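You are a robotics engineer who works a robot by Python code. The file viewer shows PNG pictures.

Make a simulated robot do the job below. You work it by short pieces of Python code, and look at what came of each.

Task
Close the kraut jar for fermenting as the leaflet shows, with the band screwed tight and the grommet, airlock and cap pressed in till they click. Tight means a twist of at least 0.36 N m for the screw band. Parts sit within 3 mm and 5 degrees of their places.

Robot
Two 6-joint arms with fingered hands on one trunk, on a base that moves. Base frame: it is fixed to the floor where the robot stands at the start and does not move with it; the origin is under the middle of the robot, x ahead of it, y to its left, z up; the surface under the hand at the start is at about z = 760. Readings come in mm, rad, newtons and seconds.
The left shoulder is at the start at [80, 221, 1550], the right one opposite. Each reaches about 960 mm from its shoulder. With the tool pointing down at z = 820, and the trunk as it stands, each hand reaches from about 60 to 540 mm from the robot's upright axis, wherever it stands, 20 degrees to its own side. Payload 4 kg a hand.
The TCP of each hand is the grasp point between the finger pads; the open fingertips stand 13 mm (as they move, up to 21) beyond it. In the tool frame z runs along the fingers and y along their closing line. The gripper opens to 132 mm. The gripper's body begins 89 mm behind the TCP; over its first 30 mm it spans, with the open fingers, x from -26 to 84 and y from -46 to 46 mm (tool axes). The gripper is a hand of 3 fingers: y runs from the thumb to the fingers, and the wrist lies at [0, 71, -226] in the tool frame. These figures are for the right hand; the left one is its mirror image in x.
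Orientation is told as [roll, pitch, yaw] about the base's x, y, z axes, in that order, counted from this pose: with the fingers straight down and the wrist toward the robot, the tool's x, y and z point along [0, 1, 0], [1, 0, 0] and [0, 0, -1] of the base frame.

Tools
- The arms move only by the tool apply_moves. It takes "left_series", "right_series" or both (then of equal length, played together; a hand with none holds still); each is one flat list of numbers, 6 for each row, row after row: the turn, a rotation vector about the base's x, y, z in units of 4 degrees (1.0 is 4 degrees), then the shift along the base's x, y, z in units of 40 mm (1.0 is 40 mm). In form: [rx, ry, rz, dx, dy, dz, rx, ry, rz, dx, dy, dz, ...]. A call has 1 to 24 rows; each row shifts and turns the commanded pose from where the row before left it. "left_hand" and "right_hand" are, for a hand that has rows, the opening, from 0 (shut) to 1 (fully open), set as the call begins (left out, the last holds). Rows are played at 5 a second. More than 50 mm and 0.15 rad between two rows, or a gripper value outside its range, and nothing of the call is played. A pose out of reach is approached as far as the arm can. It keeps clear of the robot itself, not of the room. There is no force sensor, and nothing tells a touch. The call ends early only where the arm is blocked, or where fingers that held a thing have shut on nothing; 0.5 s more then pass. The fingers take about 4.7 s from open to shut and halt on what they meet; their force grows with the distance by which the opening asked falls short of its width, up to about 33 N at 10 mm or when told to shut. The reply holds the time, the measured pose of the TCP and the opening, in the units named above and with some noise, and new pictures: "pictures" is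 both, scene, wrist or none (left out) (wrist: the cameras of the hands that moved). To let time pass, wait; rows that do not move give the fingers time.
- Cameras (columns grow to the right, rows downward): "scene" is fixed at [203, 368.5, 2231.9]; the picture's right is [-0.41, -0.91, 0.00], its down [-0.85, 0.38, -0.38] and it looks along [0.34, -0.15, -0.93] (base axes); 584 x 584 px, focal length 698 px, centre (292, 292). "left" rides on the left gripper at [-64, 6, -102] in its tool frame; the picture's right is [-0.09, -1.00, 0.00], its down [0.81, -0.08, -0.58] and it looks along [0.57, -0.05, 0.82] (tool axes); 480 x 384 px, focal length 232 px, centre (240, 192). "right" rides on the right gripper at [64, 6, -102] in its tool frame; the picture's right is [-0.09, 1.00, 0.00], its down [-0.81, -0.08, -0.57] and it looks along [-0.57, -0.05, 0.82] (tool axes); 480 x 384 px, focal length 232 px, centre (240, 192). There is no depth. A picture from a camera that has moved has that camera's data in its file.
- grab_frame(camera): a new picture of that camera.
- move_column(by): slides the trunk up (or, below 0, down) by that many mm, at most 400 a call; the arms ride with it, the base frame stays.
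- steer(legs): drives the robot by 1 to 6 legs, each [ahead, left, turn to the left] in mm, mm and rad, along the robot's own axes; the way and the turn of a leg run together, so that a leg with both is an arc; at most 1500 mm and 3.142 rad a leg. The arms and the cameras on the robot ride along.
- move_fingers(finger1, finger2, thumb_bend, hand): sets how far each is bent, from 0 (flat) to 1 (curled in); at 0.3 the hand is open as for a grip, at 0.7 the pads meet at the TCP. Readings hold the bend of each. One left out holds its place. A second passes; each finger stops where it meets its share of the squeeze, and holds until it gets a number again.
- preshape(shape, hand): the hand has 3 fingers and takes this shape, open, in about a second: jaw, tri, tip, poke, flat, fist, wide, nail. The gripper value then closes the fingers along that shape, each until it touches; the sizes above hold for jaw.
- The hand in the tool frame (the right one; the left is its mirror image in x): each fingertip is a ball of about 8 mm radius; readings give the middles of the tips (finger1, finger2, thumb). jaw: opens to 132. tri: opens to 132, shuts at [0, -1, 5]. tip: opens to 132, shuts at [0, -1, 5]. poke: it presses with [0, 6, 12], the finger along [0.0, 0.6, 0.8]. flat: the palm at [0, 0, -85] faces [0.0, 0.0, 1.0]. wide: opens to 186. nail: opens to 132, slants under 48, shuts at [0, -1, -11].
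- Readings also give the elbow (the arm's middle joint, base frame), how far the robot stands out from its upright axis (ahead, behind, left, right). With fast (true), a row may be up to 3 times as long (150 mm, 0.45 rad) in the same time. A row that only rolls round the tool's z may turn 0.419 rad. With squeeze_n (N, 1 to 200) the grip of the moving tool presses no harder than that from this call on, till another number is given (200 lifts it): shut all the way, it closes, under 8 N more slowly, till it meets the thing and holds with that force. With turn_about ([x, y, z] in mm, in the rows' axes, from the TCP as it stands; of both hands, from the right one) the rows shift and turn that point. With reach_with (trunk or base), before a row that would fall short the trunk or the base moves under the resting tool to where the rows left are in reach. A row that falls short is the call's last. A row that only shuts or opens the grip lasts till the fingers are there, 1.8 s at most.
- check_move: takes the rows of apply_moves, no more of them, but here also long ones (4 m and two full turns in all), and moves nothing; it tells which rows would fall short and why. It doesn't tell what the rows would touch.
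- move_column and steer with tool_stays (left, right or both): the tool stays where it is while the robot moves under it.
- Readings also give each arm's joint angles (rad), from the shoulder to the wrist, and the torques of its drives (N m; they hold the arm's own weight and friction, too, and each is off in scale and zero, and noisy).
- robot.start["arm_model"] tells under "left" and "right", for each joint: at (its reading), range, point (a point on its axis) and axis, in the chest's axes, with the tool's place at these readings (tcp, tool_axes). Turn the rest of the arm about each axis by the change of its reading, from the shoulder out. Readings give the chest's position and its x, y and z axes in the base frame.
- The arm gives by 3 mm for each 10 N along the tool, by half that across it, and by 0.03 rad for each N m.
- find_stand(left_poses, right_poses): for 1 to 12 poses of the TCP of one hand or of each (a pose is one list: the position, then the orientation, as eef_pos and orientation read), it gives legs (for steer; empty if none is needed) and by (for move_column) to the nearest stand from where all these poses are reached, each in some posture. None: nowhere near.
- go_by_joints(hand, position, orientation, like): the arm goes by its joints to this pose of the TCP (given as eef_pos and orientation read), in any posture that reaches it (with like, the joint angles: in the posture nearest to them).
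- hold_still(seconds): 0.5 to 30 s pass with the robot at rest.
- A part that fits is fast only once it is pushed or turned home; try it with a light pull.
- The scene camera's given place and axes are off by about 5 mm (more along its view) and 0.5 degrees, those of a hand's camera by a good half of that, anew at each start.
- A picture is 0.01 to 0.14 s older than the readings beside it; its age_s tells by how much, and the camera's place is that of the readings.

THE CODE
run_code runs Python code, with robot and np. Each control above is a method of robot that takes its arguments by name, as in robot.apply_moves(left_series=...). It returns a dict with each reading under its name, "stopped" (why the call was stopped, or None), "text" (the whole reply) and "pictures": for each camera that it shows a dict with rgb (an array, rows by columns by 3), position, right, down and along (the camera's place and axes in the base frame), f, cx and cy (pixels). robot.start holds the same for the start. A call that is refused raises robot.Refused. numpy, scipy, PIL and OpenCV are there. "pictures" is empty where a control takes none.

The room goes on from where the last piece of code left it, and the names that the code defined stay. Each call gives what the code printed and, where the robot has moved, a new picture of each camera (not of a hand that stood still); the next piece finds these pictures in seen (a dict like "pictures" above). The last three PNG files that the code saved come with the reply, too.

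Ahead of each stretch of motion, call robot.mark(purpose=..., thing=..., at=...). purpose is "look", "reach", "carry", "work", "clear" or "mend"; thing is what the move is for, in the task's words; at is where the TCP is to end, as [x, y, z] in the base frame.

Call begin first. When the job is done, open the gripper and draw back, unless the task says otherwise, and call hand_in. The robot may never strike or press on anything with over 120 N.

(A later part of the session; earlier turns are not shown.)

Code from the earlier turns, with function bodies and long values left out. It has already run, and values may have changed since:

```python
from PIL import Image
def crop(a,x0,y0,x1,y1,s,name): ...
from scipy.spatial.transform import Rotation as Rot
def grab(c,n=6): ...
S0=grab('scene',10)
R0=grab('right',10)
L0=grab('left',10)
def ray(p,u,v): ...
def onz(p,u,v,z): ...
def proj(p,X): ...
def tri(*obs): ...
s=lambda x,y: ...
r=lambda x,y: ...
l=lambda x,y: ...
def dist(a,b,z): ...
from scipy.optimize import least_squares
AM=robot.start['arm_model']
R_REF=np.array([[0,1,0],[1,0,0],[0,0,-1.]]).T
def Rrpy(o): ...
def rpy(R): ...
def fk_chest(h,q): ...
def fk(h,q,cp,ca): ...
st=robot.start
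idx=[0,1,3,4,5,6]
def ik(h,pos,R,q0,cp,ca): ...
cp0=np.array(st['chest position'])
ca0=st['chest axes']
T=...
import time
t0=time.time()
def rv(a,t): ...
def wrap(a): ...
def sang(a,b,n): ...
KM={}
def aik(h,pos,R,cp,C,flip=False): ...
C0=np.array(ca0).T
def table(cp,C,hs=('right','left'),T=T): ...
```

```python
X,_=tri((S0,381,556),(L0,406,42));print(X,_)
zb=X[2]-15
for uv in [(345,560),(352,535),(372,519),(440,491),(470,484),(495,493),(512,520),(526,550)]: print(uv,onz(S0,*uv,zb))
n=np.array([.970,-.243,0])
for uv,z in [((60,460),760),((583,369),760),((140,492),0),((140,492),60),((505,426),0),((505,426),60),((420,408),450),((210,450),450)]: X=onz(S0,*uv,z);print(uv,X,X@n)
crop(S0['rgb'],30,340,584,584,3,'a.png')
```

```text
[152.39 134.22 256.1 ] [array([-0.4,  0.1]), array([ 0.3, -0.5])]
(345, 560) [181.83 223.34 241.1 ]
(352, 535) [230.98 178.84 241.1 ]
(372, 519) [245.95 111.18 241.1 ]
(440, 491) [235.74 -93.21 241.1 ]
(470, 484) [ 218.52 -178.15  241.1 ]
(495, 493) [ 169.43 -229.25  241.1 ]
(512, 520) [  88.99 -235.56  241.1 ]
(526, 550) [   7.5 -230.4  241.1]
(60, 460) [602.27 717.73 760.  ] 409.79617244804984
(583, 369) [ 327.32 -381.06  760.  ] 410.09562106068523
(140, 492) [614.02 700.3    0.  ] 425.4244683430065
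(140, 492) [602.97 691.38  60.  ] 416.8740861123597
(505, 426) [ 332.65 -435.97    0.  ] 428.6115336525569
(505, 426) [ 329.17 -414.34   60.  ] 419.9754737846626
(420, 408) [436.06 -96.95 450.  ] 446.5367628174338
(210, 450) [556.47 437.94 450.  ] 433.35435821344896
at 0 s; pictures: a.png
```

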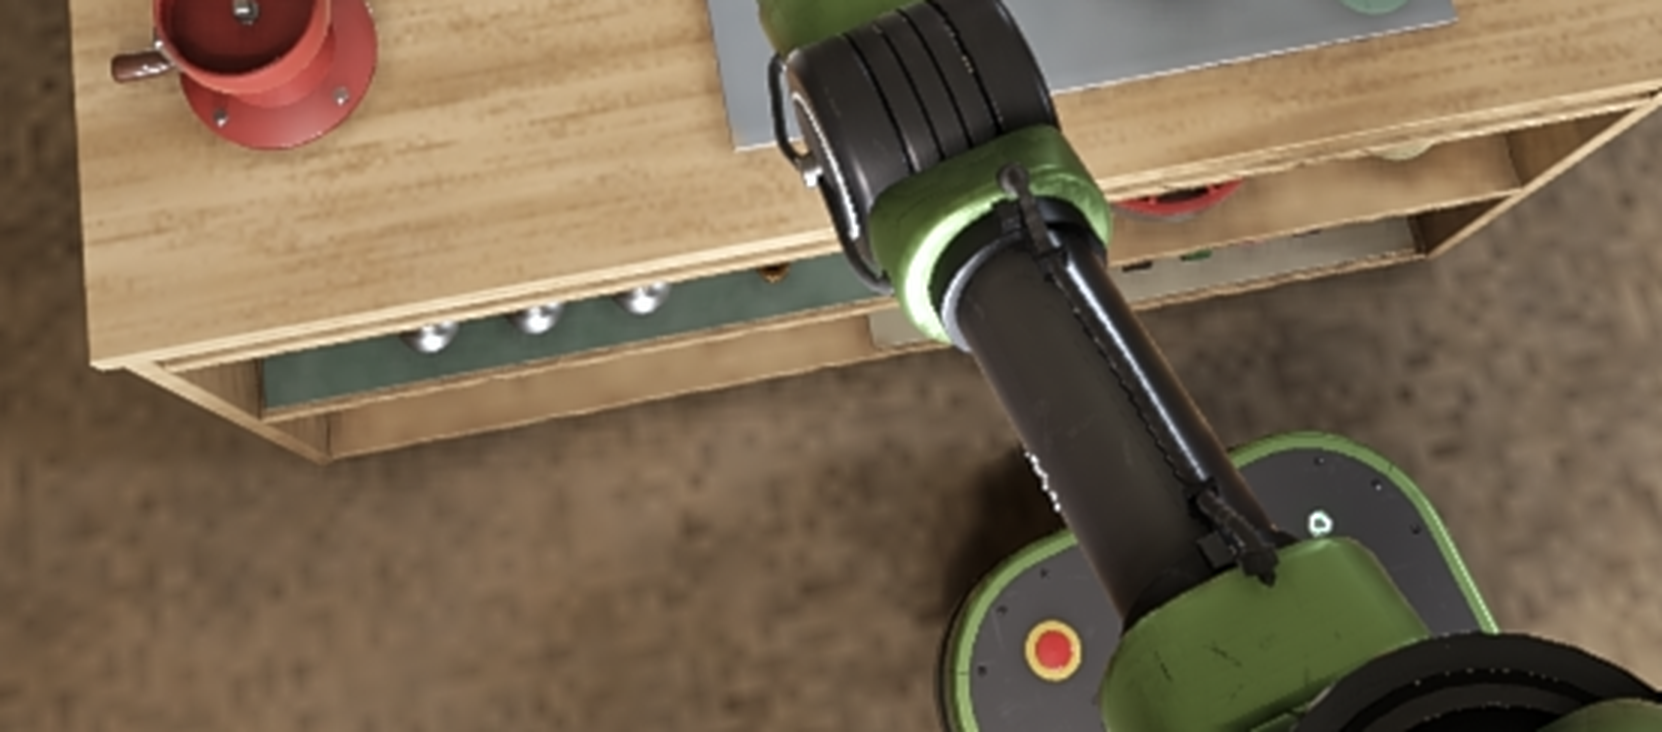

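```python
tt=np.array([.243,.970,0]);hd=np.arctan2(n[1],n[0])
def stand(a,t,dz,hd=hd):
    Rz=rv([0,0,1],hd);return a*n+t*tt+Rz@np.array([8,0,1549.3+dz]),Rz@C0
def table2(cp,C):
  for h,sg,names in [('right',1,['weight','jar','jarhi','lid','airlock','float','band','cap']),('left',-1,['jar','jarhi','band','cap','gasket','grom'])]:
    ys=[sg*y for y in range(0,181,15)]
    print(h,'   ',' '.join('%5d'%y for y in ys))
    for nm in names:
        print('%8s'%nm,' '.join('%5.2f'%aik(h,T[nm],Rrpy([0,0,np.radians(y)+hd]),cp,C)[1] for y in ys))
for dz in [30,-130,-170]:
    print(dz);table2(*stand(125,80,dz))
print(robot.find_stand(right_poses=[T[k]+[0,0,2.1] for k in ['weight','jar','jarhi','lid','airlock','float','band']],left_poses=[T[k]+[0,0,-2.6] for k in ['jar','jarhi','cap','gasket','grom']])['text'])
```

```text
30
right         0    15    30    45    60    75    90   105   120   135   150   165   180
  weight  0.33  0.33  0.35  0.39  0.45  0.53  0.65  0.74  0.80  0.85  0.89  0.79  0.17
     jar -0.07 -0.10 -0.10 -0.08 -0.02  0.07  0.18  0.31  0.46  0.62  0.79  0.82  0.50
   jarhi -0.44 -0.49 -0.50 -0.45 -0.37 -0.26 -0.13  0.02  0.17  0.33  0.48  0.62  0.35
     lid -0.74 -0.74 -0.70 -0.65 -0.57 -0.47 -0.36 -0.25  0.15  0.32  0.41  0.47  0.16
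 airlock -1.06 -1.06 -1.03 -0.97 -0.88 -0.77 -0.64 -0.51 -0.38 -0.26  0.11  0.25  0.23
   float -1.77 -1.76 -1.71 -1.63 -1.53 -1.41 -1.28 -1.14 -1.01 -0.90 -0.80 -0.75 -0.72
    band -1.92 -1.95 -1.94 -1.90 -1.84 -1.74 -1.63 -1.50 -1.36 -1.23 -1.12 -1.02 -0.95
     cap -2.25 -2.29 -2.30 -2.27 -2.22 -2.13 -2.02 -1.89 -1.75 -1.62 -1.49 -1.38 -1.30
left         0   -15   -30   -45   -60   -75   -90  -105  -120  -135  -150  -165  -180
     jar  0.08  0.03  0.01  0.02  0.04  0.09  0.17  0.27  0.39  0.54  0.69  0.85  0.76
   jarhi -0.31 -0.38 -0.42 -0.42 -0.37 -0.29 -0.18 -0.05  0.09  0.24  0.39  0.54  0.57
    band -1.97 -2.00 -2.00 -1.96 -1.90 -1.81 -1.69 -1.56 -1.43 -1.30 -1.18 -1.08 -1.01
     cap -1.88 -1.90 -1.88 -1.83 -1.75 -1.64 -1.52 -1.39 -1.26 -1.13 -1.03 -0.94 -0.89
  gasket -1.66 -1.65 -1.61 -1.54 -1.45 -1.33 -1.21 -1.08 -0.95 -0.85 -0.76 -0.70 -0.68
    grom -1.22 -1.19 -1.13 -1.05 -0.94 -0.83 -0.71 -0.59 -0.48 -0.39 -0.32 -0.29 -0.29
-130
right         0    15    30    45    60    75    90   105   120   135   150   165   180
  weight -0.25 -0.25 -0.21 -0.13 -0.03  0.09  0.24  0.40  0.57  0.75  0.72  0.45  0.03
     jar -0.52 -0.57 -0.58 -0.53 -0.44 -0.33 -0.19 -0.05  0.11  0.26  0.41  0.54  0.32
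   jarhi -0.81 -0.90 -0.91 -0.83 -0.70 -0.56 -0.42 -0.28 -0.15 -0.02  0.10  0.19  0.20
     lid -0.11 -0.10 -0.07 -0.00  0.08  0.20  0.33  0.48  0.64  0.81  0.72  0.39  0.00
 airlock  0.02  0.02  0.03  0.05  0.11  0.20  0.31  0.45  0.59  0.74  0.70  0.39  0.05
   float -0.86 -0.84 -0.79 -0.71 -0.59 -0.45 -0.30  0.14  0.37  0.51  0.60  0.32 -0.10
    band -0.97 -1.01 -1.00 -0.96 -0.88 -0.78 -0.65 -0.50 -0.35 -0.07  0.29  0.42  0.47
     cap -1.34 -1.39 -1.40 -1.37 -1.31 -1.21 -1.09 -0.94 -0.79 -0.64 -0.49 -0.37 -0.27
left         0   -15   -30   -45   -60   -75   -90  -105  -120  -135  -150  -165  -180
     jar -0.38 -0.46 -0.50 -0.50 -0.45 -0.36 -0.24 -0.11  0.03  0.18  0.33  0.47  0.53
   jarhi -0.65 -0.76 -0.83 -0.82 -0.74 -0.62 -0.48 -0.34 -0.20 -0.07  0.06  0.17  0.26
    band -1.03 -1.06 -1.06 -1.02 -0.95 -0.85 -0.72 -0.58 -0.42 -0.27  0.17  0.34  0.44
     cap -0.93 -0.95 -0.93 -0.87 -0.78 -0.67 -0.53 -0.38 -0.23  0.25  0.41  0.51  0.28
  gasket -0.68 -0.66 -0.62 -0.54 -0.43 -0.30  0.11  0.36  0.51  0.62  0.69  0.37 -0.06
    grom  0.02  0.13  0.18  0.22  0.30  0.41  0.55  0.69  0.85  0.77  0.44  0.05  0.08
-170
right         0    15    30    45    60    75    90   105   120   135   150   165   180
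  weight -0.37 -0.36 -0.32 -0.24 -0.13 -0.00  0.15  0.31  0.48  0.63  0.60  0.40  0.02
     jar -0.62 -0.68 -0.68 -0.63 -0.53 -0.41 -0.27 -0.13  0.02  0.17  0.31  0.44  0.28
   jarhi -0.87 -0.99 -1.00 -0.89 -0.75 -0.61 -0.48 -0.34 -0.22 -0.10  0.00  0.09  0.15
     lid -0.24 -0.23 -0.19 -0.12 -0.02  0.10  0.24  0.39  0.55  0.71  0.66  0.35 -0.01
 airlock -0.17 -0.17 -0.14 -0.09 -0.01  0.09  0.22  0.35  0.50  0.64  0.64  0.35  0.03
   float -0.67 -0.65 -0.60 -0.51 -0.39 -0.25  0.24  0.44  0.58  0.69  0.61  0.27 -0.11
    band -0.77 -0.80 -0.80 -0.75 -0.68 -0.57 -0.43 -0.28  0.18  0.40  0.54  0.63  0.39
     cap -1.15 -1.20 -1.21 -1.18 -1.11 -1.01 -0.89 -0.74 -0.58 -0.42 -0.28  0.14  0.31
left         0   -15   -30   -45   -60   -75   -90  -105  -120  -135  -150  -165  -180
     jar -0.47 -0.56 -0.61 -0.60 -0.54 -0.45 -0.33 -0.19 -0.05  0.10  0.24  0.38  0.48
   jarhi -0.71 -0.83 -0.92 -0.90 -0.81 -0.68 -0.54 -0.40 -0.26 -0.14 -0.02  0.08  0.16
    band -0.83 -0.86 -0.86 -0.82 -0.75 -0.64 -0.51 -0.36 -0.21  0.31  0.47  0.58  0.44
     cap -0.73 -0.75 -0.73 -0.67 -0.58 -0.46 -0.32  0.10  0.36  0.52  0.63  0.59  0.23
  gasket -0.46 -0.45 -0.40 -0.32 -0.21  0.27  0.45  0.59  0.70  0.79  0.65  0.31 -0.07
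    grom -0.06 -0.04  0.01  0.08  0.18  0.31  0.45  0.60  0.75  0.70  0.39  0.04  0.06
legs: None
by: None
at 0 s; pictures: scene
```

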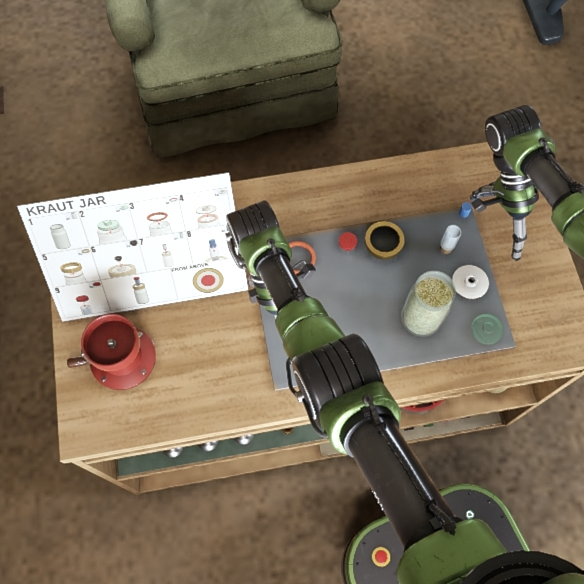

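```python
robot.mark(purpose='reach',thing='glass weight',at=[696,-374,985])
rr=robot.steer(legs=[[135,65,-0.241]])
print(rr['text'])
S1=grab('scene',8);R1=grab('right',8);L1=grab('left',8)
print(robot.grab_frame(camera='left').keys())
```

```text
time_s: 2.2
left_eef_pos: [823.0, 98.0, 983.6]
left_orientation: [-0.001, 0.004, -0.245]
left_width: 132.1
left_shape: jaw
left_bend: [0.3, 0.3, 0.3]
left_fingertips: [[-12.2, 73.9, 4.8], [11.8, 73.8, 5.0], [0.4, -74.7, 4.5]]
left_joint angles: [-0.01, 0.897, 0.0, 0.389, 0.007, -1.984, 0.01]
left_joint torques: [1.59, 23.49, 0.5, 5.39, 0.18, -0.34, -0.19]
left_elbow: [580.9, 160.5, 1346.2]
right_eef_pos: [699.6, -374.3, 985.2]
right_orientation: [0.0, 0.004, -0.245]
right_width: 131.9
right_shape: jaw
right_bend: [0.3, 0.3, 0.3]
right_fingertips: [[12.1, 74.1, 4.7], [-11.3, 73.6, 4.9], [0.4, -74.9, 4.8]]
right_joint angles: [0.084, 0.855, 0.0, 0.475, -0.059, -2.025, -0.091]
right_joint torques: [0.64, 21.93, -0.25, 4.45, -0.18, -0.53, 0.26]
right_elbow: [455.3, -287.5, 1334.1]
trunk travel left (down, up): [-803.0, 37.0]
robot x, y, heading: [140.4, 50.0, -0.249]
stands out: [776.0, 290.0, 293.0, 315.0]
chest position: [151.1, 45.1, 1551.3]
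chest axes: [[0.9702, -0.2423, -0.0052], [0.2423, 0.9702, -0.0001], [0.005, -0.0012, 1.0]]
dict_keys(['stopped', 'text', 'taken', 'pictures'])
at 2 s; pictures: scene, right, left
```

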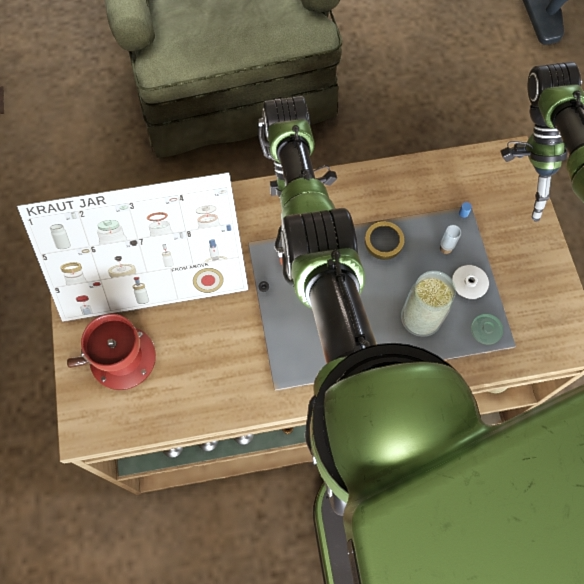

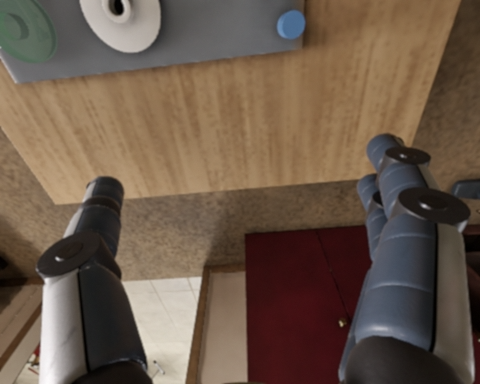

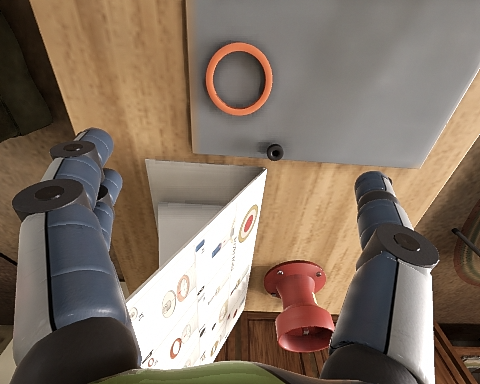

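```python
crop(L1['rgb'],180,25,320,180,8,'a.png')
crop(L1['rgb'],110,150,290,384,6,'b.png')
crop(R1['rgb'],0,0,320,100,5,'c.png')
last=rr
def pose(h,r_=None):
    r_=r_ or last;return np.array(r_[h+'_eef_pos'],float),Rrpy(r_[h+'_orientation'])
CMD={h:pose(h) for h in ['left','right']}
def Y(deg,roll=0,pitch=0): return Rrpy([roll,pitch,np.radians(deg)])
def chest(): return np.array(last['chest position']),np.array(last['chest axes']).T
def seg(p0,R0,p1,R1,step=40,ang=0.13,n=None):
    w=Rot.from_matrix(R1@R0.T).as_rotvec();d=np.array(p1,float)-p0
    n=n or max(1,int(np.ceil(max(np.linalg.norm(d)/step,np.linalg.norm(w)/ang)-1e-6)))
    return [(p0+d*i/n,Rot.from_rotvec(w*i/n).as_matrix()@R0) for i in range(1,n+1)]
def path(h,*wps):
    p,R=CMD[h];out=[]
    for w in wps:
        p1=p if w[0] is None else np.array(w[0],float);R1=R if (len(w)<2 or w[1] is None) else w[1]
        out+=seg(p,R,p1,R1,**(w[2] if len(w)>2 else {}));p,R=p1,R1
    return out
def rows(h,ps):
    p,R=CMD[h];o=[]
    for p1,R1 in ps:
        o+=list(Rot.from_matrix(R1@R.T).as_rotvec()/np.radians(4))+list((p1-p)/40);p,R=p1,R1
    return [float(x) for x in o]
def margins(h,ps,dz=0):
    cp,C=chest();return np.array([aik(h,p,R,cp+[0,0,dz],C)[1] for p,R in ps])
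def show(h):
    p,R=pose(h);e=Rot.from_matrix(R@CMD[h][1].T).as_rotvec()
    print(h,'t',last['time_s'],'pos',p,'err',p-CMD[h][0],'rot err deg',np.degrees(e),'yaw %.1f'%np.degrees(last[h+'_orientation'][2]),'w',last[h+'_width'],'stopped',last['stopped'],'chest z',last['chest position'][2])
    print('   tips',last[h+'_fingertips'],'bend',last[h+'_bend'],'q',last[h+'_joint angles'],'tau',last[h+'_joint torques'])
LOG=[]
def play(left=None,right=None,quiet=False,**kw):
    global last
    ps={h:list(v) for h,v in [('left',left),('right',right)] if v}
    N=max(len(v) for v in ps.values())
    for h in ps: ps[h]+= [ps[h][-1]]*(N-len(ps[h]))
    for i in range(0,N,24):
        a={h+'_series':rows(h,ps[h][i:i+24]) for h in ps}
        last=robot.apply_moves(**a,**kw);LOG.append(last)
        for h in ps: CMD[h]=ps[h][i:i+24][-1]
        if last['stopped']:
            print('STOPPED',last['stopped']);print(last['text'])
            for h in ps: show(h);CMD[h]=pose(h)
            return last
    if not quiet:
        for h in ps: show(h)
    return last
def check(left=None,right=None):
    a={h+'_series':rows(h,v[:24]) for h,v in [('left',left),('right',right)] if v}
    print(robot.check_move(**a)['text'])
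pr=path('right',([489,-235,990],Y(130)))
print(len(pr),margins('right',pr));check(right=pr)
pl=path('left',([790,85,990],Y(-90),dict(n=12)),([815,77,990],Y(-160),dict(n=9)))
print(len(pl),margins('left',pl));check(left=pl)
```

```text
20 [-0.06 -0.11 -0.14 -0.15 -0.14 -0.12 -0.09 -0.06 -0.02  0.03  0.09  0.14  0.2   0.27  0.33  0.4   0.46  0.53  0.54  0.5 ]
right hand would fall short: row 1, 2, 3, 4, 5, 6, 7, 8, 9, 10, 11, 12, 13, 14, 15, 16, 17, 18, 19, 20 (row 1: joint 5 at its end (1 is at the shoulder); short by 11.0 mm and 0.105 rad; another posture of the arm reaches the last pose; with reach_with the robot looks for a place from which the rows are in reach)
right fingertips at the last pose, as now bent (base frame): [[429.0, -184.0, 986.0], [447.0, -169.0, 986.0], [534.0, -291.0, 987.0]]
21 [-0.02  0.02 -0.01 -0.02 -0.02 -0.02 -0.01  0.01  0.04  0.07  0.11  0.15  0.22  0.3   0.37  0.45  0.53  0.61  0.69  0.76  0.66]
left hand would fall short: row 3, 5, 7 (row 3: joint 5 at its end (1 is at the shoulder); short by 5.0 mm and 0.105 rad; another posture of the arm reaches the last pose; with reach_with the robot looks for a place from which the rows are in reach)
left fingertips at the last pose, as now bent (base frame): [[737.0, 63.0, 989.0], [745.0, 41.0, 989.0], [881.0, 103.0, 989.0]]
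at 2 s; pictures: scene, a.png, b.png, c.png
```

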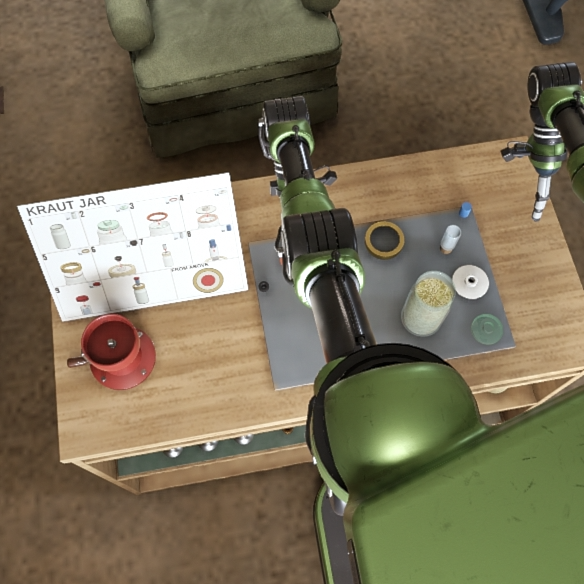

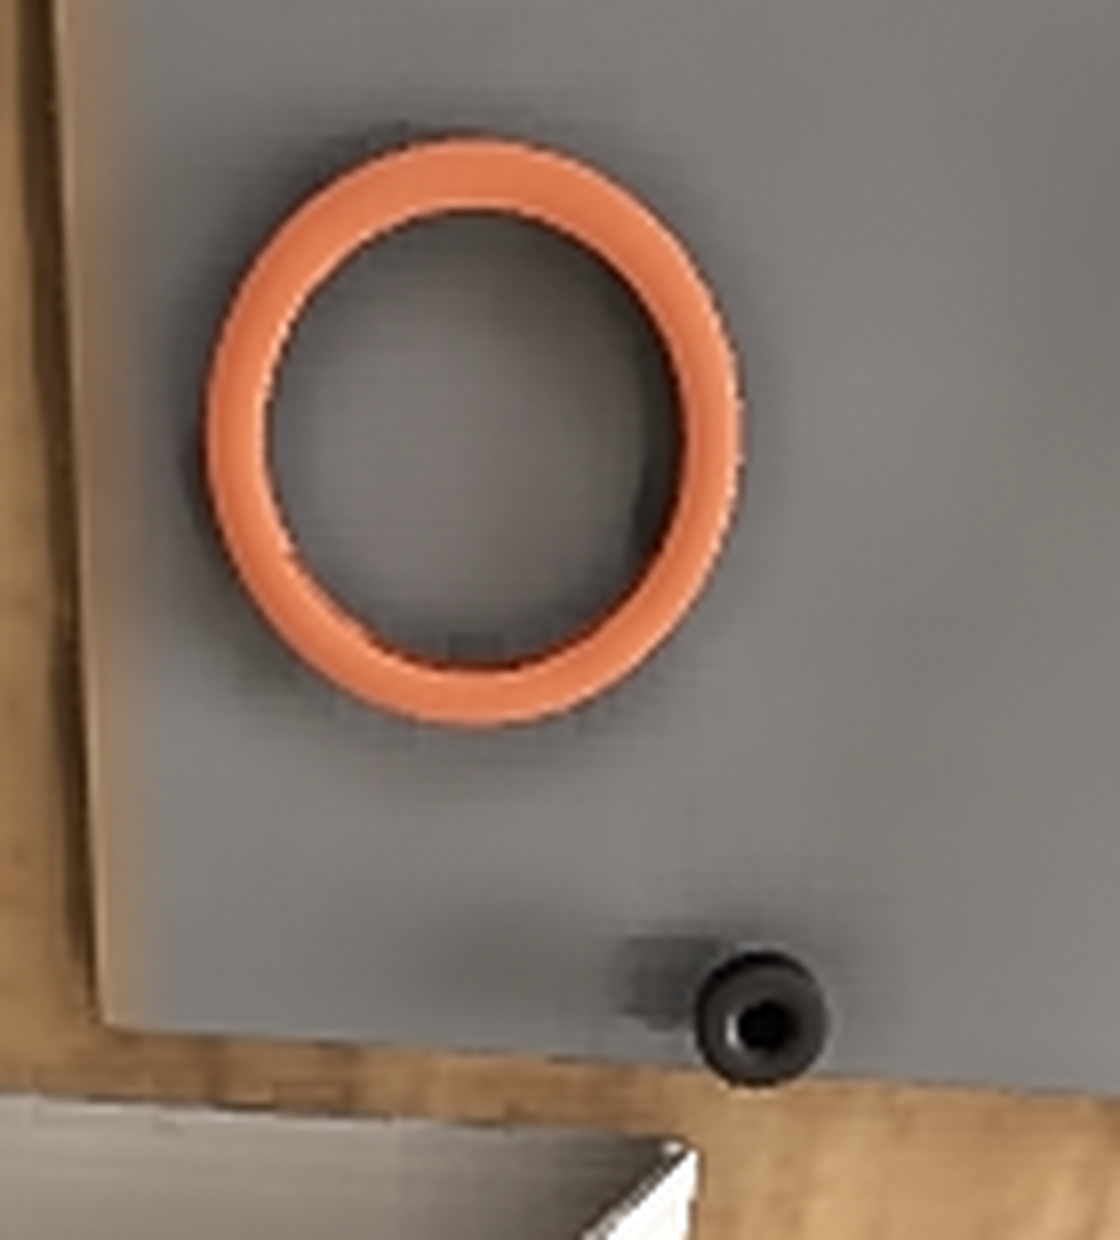

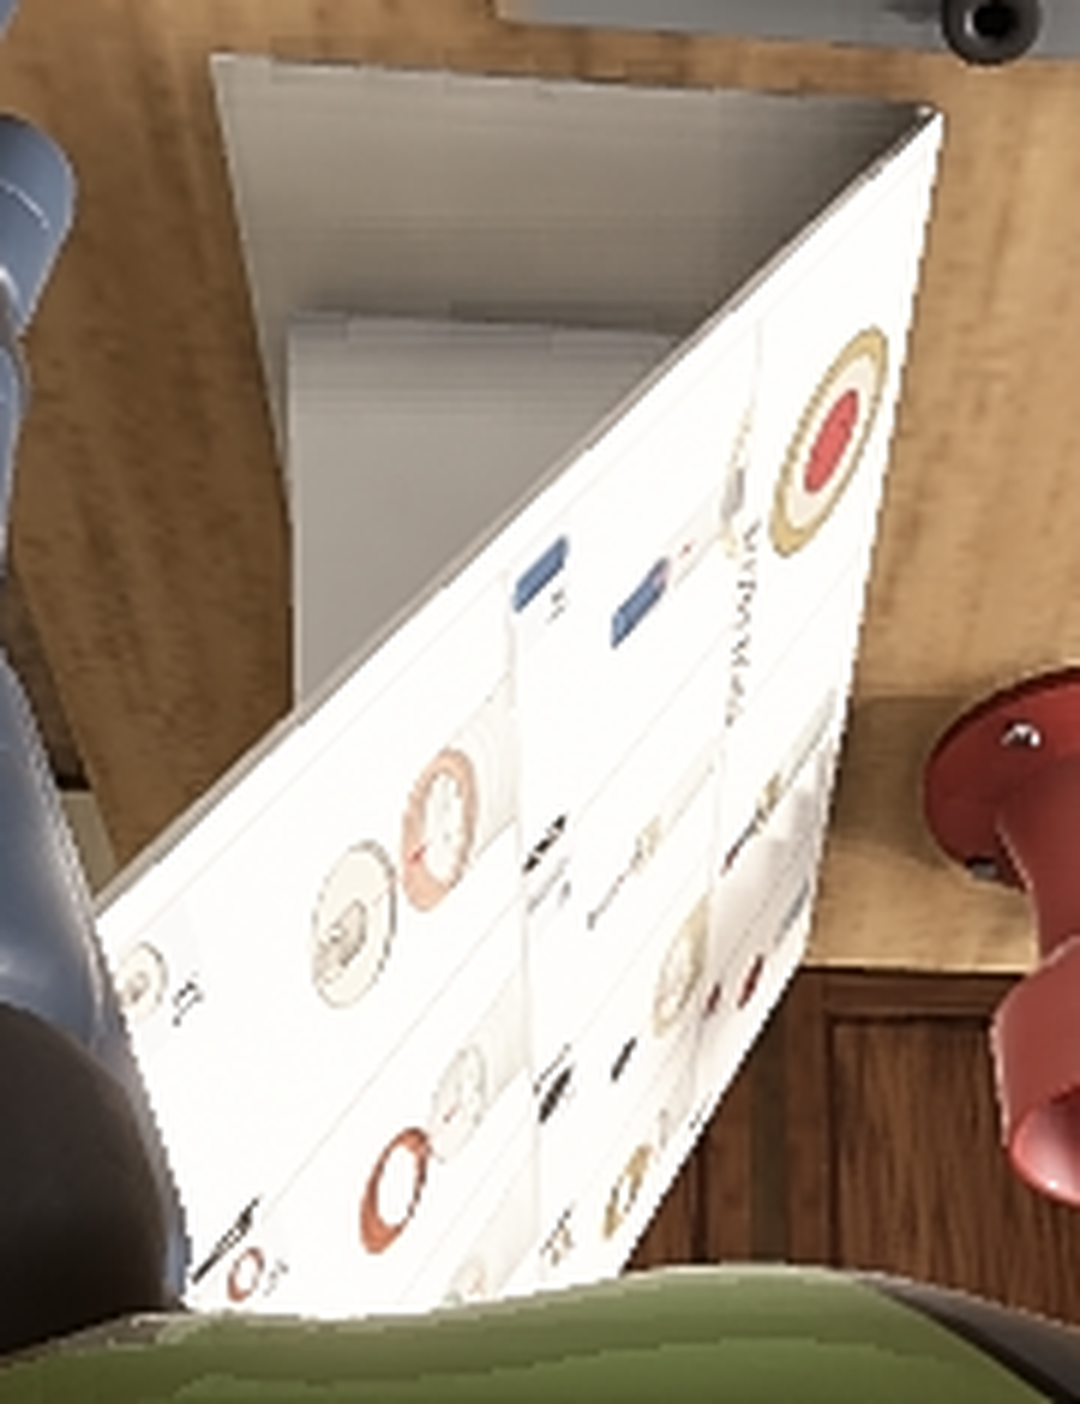

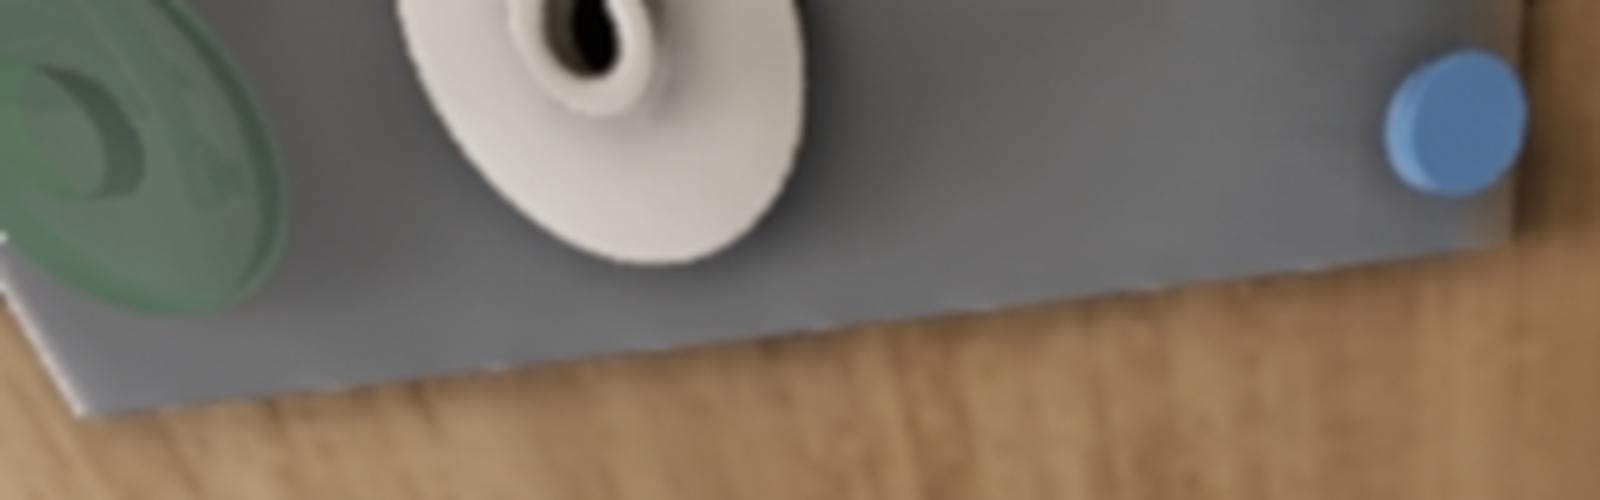

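```python
def bez(h,ctrl,R1,n,yaws=None):
    p0,R0_=CMD[h];P=[p0]+[np.array(c,float) for c in ctrl];out=[]
    w=Rot.from_matrix(R1@R0_.T).as_rotvec()
    for i in range(1,n+1):
        s_=i/n;Q=P
        while len(Q)>1: Q=[a+(b-a)*s_ for a,b in zip(Q[:-1],Q[1:])]
        out.append((Q[0],Rot.from_rotvec(w*s_).as_matrix()@R0_))
    return out
pr=bez('right',[[665,-372,900],[600,-330,890],[489,-235,885]],Y(125),18)
print(margins('right',pr));check(right=pr)
pl=bez('left',[[775,112,930],[790,95,945],[815,77,990]],Y(-160),18)
print(margins('left',pl));check(left=pl)
```

```text
[0.02 0.09 0.1  0.11 0.13 0.16 0.19 0.23 0.28 0.34 0.4  0.46 0.52 0.59 0.66 0.73 0.8  0.83]
every row is in reach
right fingertips at the last pose, as now bent (base frame): [[433.0, -180.0, 882.0], [453.0, -166.0, 882.0], [528.0, -295.0, 883.0]]
[0.01 0.04 0.04 0.05 0.07 0.1  0.14 0.19 0.24 0.3  0.37 0.43 0.5  0.58 0.65 0.71 0.78 0.66]
every row is in reach
left fingertips at the last pose, as now bent (base frame): [[737.0, 64.0, 989.0], [745.0, 41.0, 989.0], [881.0, 104.0, 990.0]]
at 2 s; pictures: scene
```

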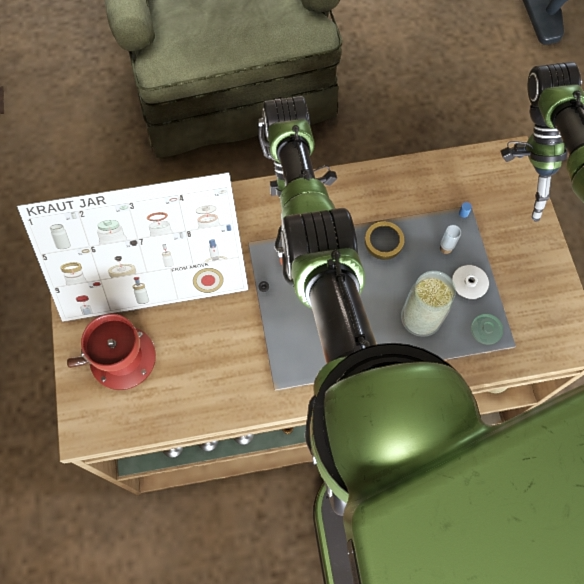

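```python
robot.mark(purpose='reach',thing='glass weight',at=[489,-235,885])
pl=bez('left',[[775,112,930],[790,95,945],[815,77,965]],Y(-160),18)
print(margins('left',pl).min())
play(left=pl,right=pr,right_hand=0.38,left_hand=0.8)
S2=grab('scene',8);R2=grab('right',8);L2=grab('left',8)
crop(R2['rgb'],0,0,480,384,3,'a.png');crop(L2['rgb'],0,0,480,384,3,'b.png')
```

```text
0.013427215824539915
left t 7.1 pos [810.4  78.3 969.2] err [-4.6  1.3  4.2] rot err deg [ 0.04 -0.11 -0.03] yaw -160.0 w 105.4 stopped None chest z 1550.6
   tips [[-11.6, 60.4, 5.7], [12.4, 60.2, 5.2], [-0.1, -61.3, 4.4]] bend [0.38, 0.38, 0.38] q [-0.134, 0.337, 0.0, 1.307, -0.494, -1.131, -2.318] tau [1.71, 16.74, 0.38, 7.1, -0.24, 0.57, -0.18]
right t 7.1 pos [ 485.5 -232.3  888.4] err [-3.5  2.7  3.4] rot err deg [ 0.38  0.26 -0.1 ] yaw 124.9 w 48.8 stopped None chest z 1550.6
   tips [[11.8, 32.9, 5.9], [-11.7, 32.6, 6.5], [-0.3, -34.6, 3.7]] bend [0.55, 0.55, 0.55] q [-0.286, -0.26, 0.0, 1.758, -0.628, -1.159, -1.981] tau [0.06, 4.17, 0.17, 6.08, -0.64, 0.13, 0.27]
at 7 s; pictures: scene, right, left, a.png, b.png
```

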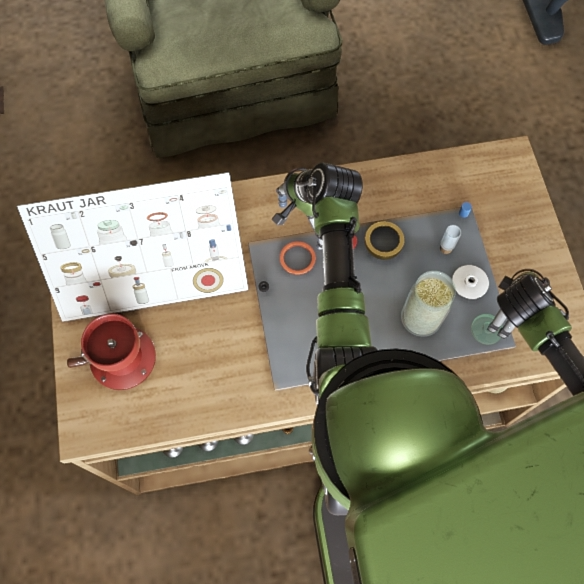

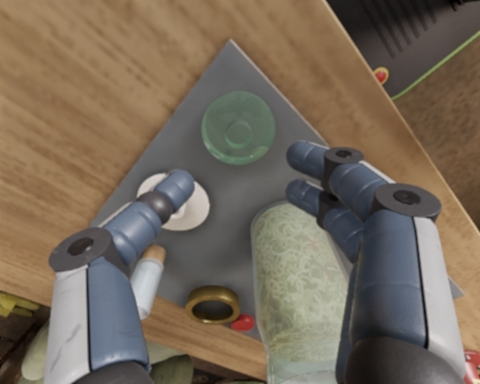

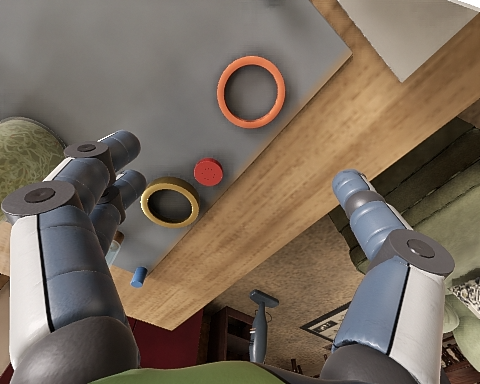

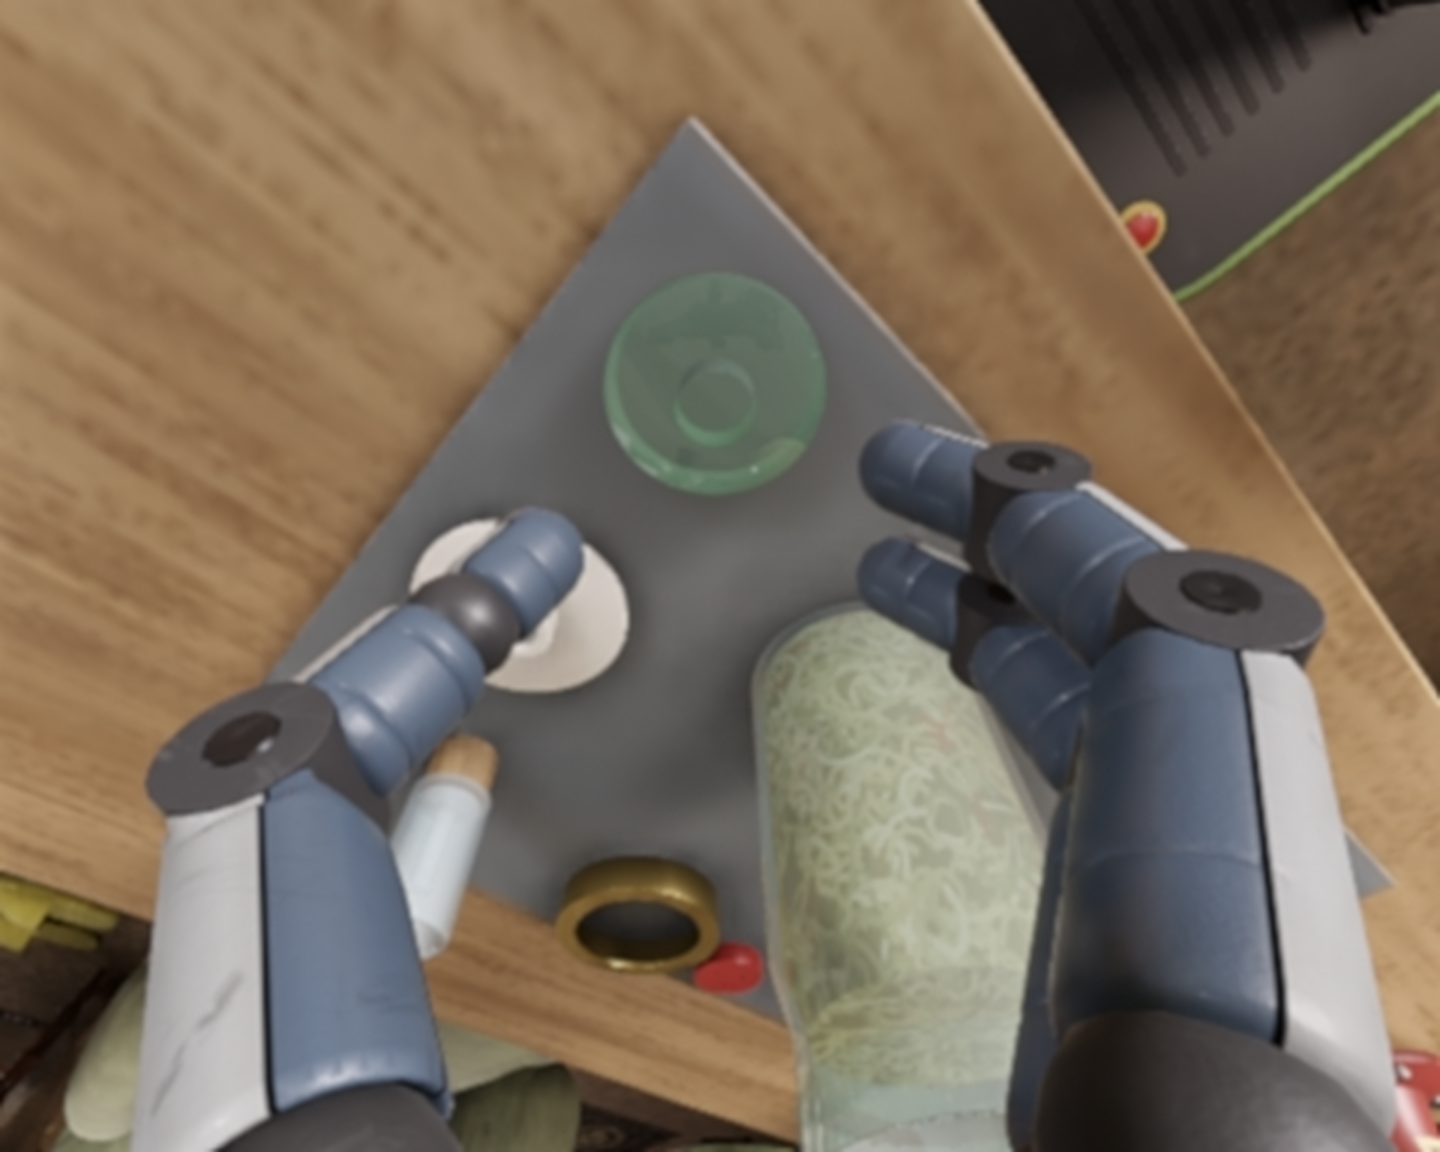

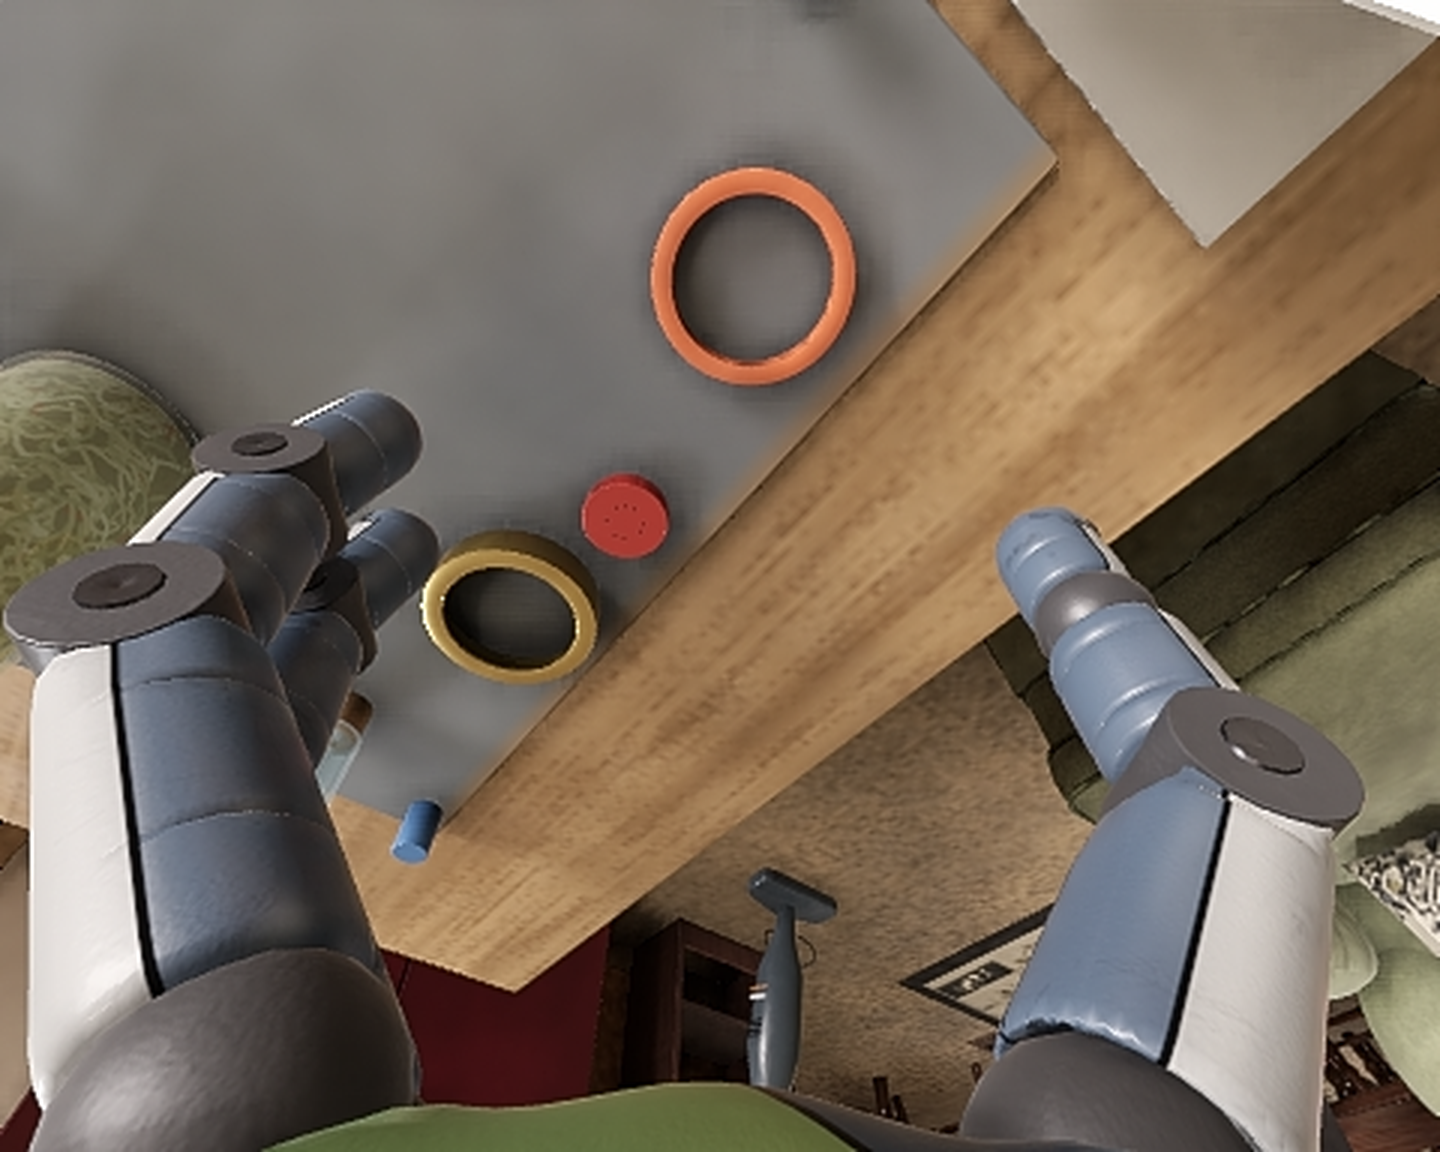

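```python
from PIL import ImageDraw
from scipy.ndimage import map_coordinates, gaussian_filter
V={'S0':S0,'S2':S2,'R0':R0,'R1':R1,'R2':R2,'L0':L0,'L1':L1,'L2':L2}
for k,rd in [('0',st),('1',rr),('2',last)]:
    V['R'+k]['rd']=rd;V['L'+k]['rd']=rd
for k,v in V.items():
    if k[0]!='S':
        h='left' if k[0]=='L' else 'right';p,R=pose(h,v['rd']);print(k,R.T@(v['position']-p),np.round(R.T@v['along'],4).tolist(),np.round(R.T@v['right'],4).tolist())
print([robot.grab_frame(camera='right')['pictures']['right']['position'] for i in range(4)])
def montage(items,name,hw=12,sc=12,cols=5):
    W=2*hw*sc;im=Image.new('RGB',(W*cols,W*((len(items)+cols-1)//cols)))
    for i,(k,u,v) in enumerate(items):
        a=Image.fromarray(np.clip(V[k]['rgb'],0,255).astype(np.uint8)).crop((u-hw,v-hw,u+hw,v+hw)).resize((W,W),Image.BICUBIC)
        d=ImageDraw.Draw(a);d.line([W/2-6,W/2,W/2+6,W/2],fill='red');d.line([W/2,W/2-6,W/2,W/2+6],fill='red');d.text((3,3),f'{k} {u},{v}',fill='yellow');d.rectangle([0,0,W-1,W-1],outline='black')
        im.paste(a,(W*(i%cols),W*(i//cols)))
    im.save(name)
montage([('S0',516,346),('R0',86,105),('R1',16,83),('R2',231,39),('S2',275,388),('L0',300,126),('L1',421,167),('R2',465,294),('S2',249,243),('L0',17,31),('L1',193,153),('L2',352,53),('L1',145,159),('L2',402,82),('S0',472,208),('R1',302,49),('L2',149,279),('S2',528,137),('L2',172,330),('R1',411,183)],'a.png')
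```

```text
R0 [  62.8     6.56 -101.64] [-0.5736, -0.0569, 0.8172] [-0.0941, 0.9956, 0.0034]
R1 [  63.13    6.39 -100.63] [-0.5715, -0.0541, 0.8188] [-0.0929, 0.9957, 0.0009]
R2 [  63.7     4.4  -100.27] [-0.5723, -0.0548, 0.8183] [-0.093, 0.9957, 0.0016]
L0 [ -63.01    7.83 -102.22] [0.5725, -0.0521, 0.8182] [-0.0925, -0.9957, 0.0013]
L1 [ -63.62    6.09 -103.66] [0.5744, -0.0542, 0.8167] [-0.0931, -0.9957, -0.0005]
L2 [ -65.27    6.08 -100.31] [0.5728, -0.0525, 0.818] [-0.0931, -0.9956, 0.0014]
[array([ 431.2, -265.8,  988.7]), array([ 431.2, -265.8,  988.7]), array([ 431.2, -265.8,  988.7]), array([ 431.2, -265.8,  988.7])]
at 7 s; pictures: a.png
```

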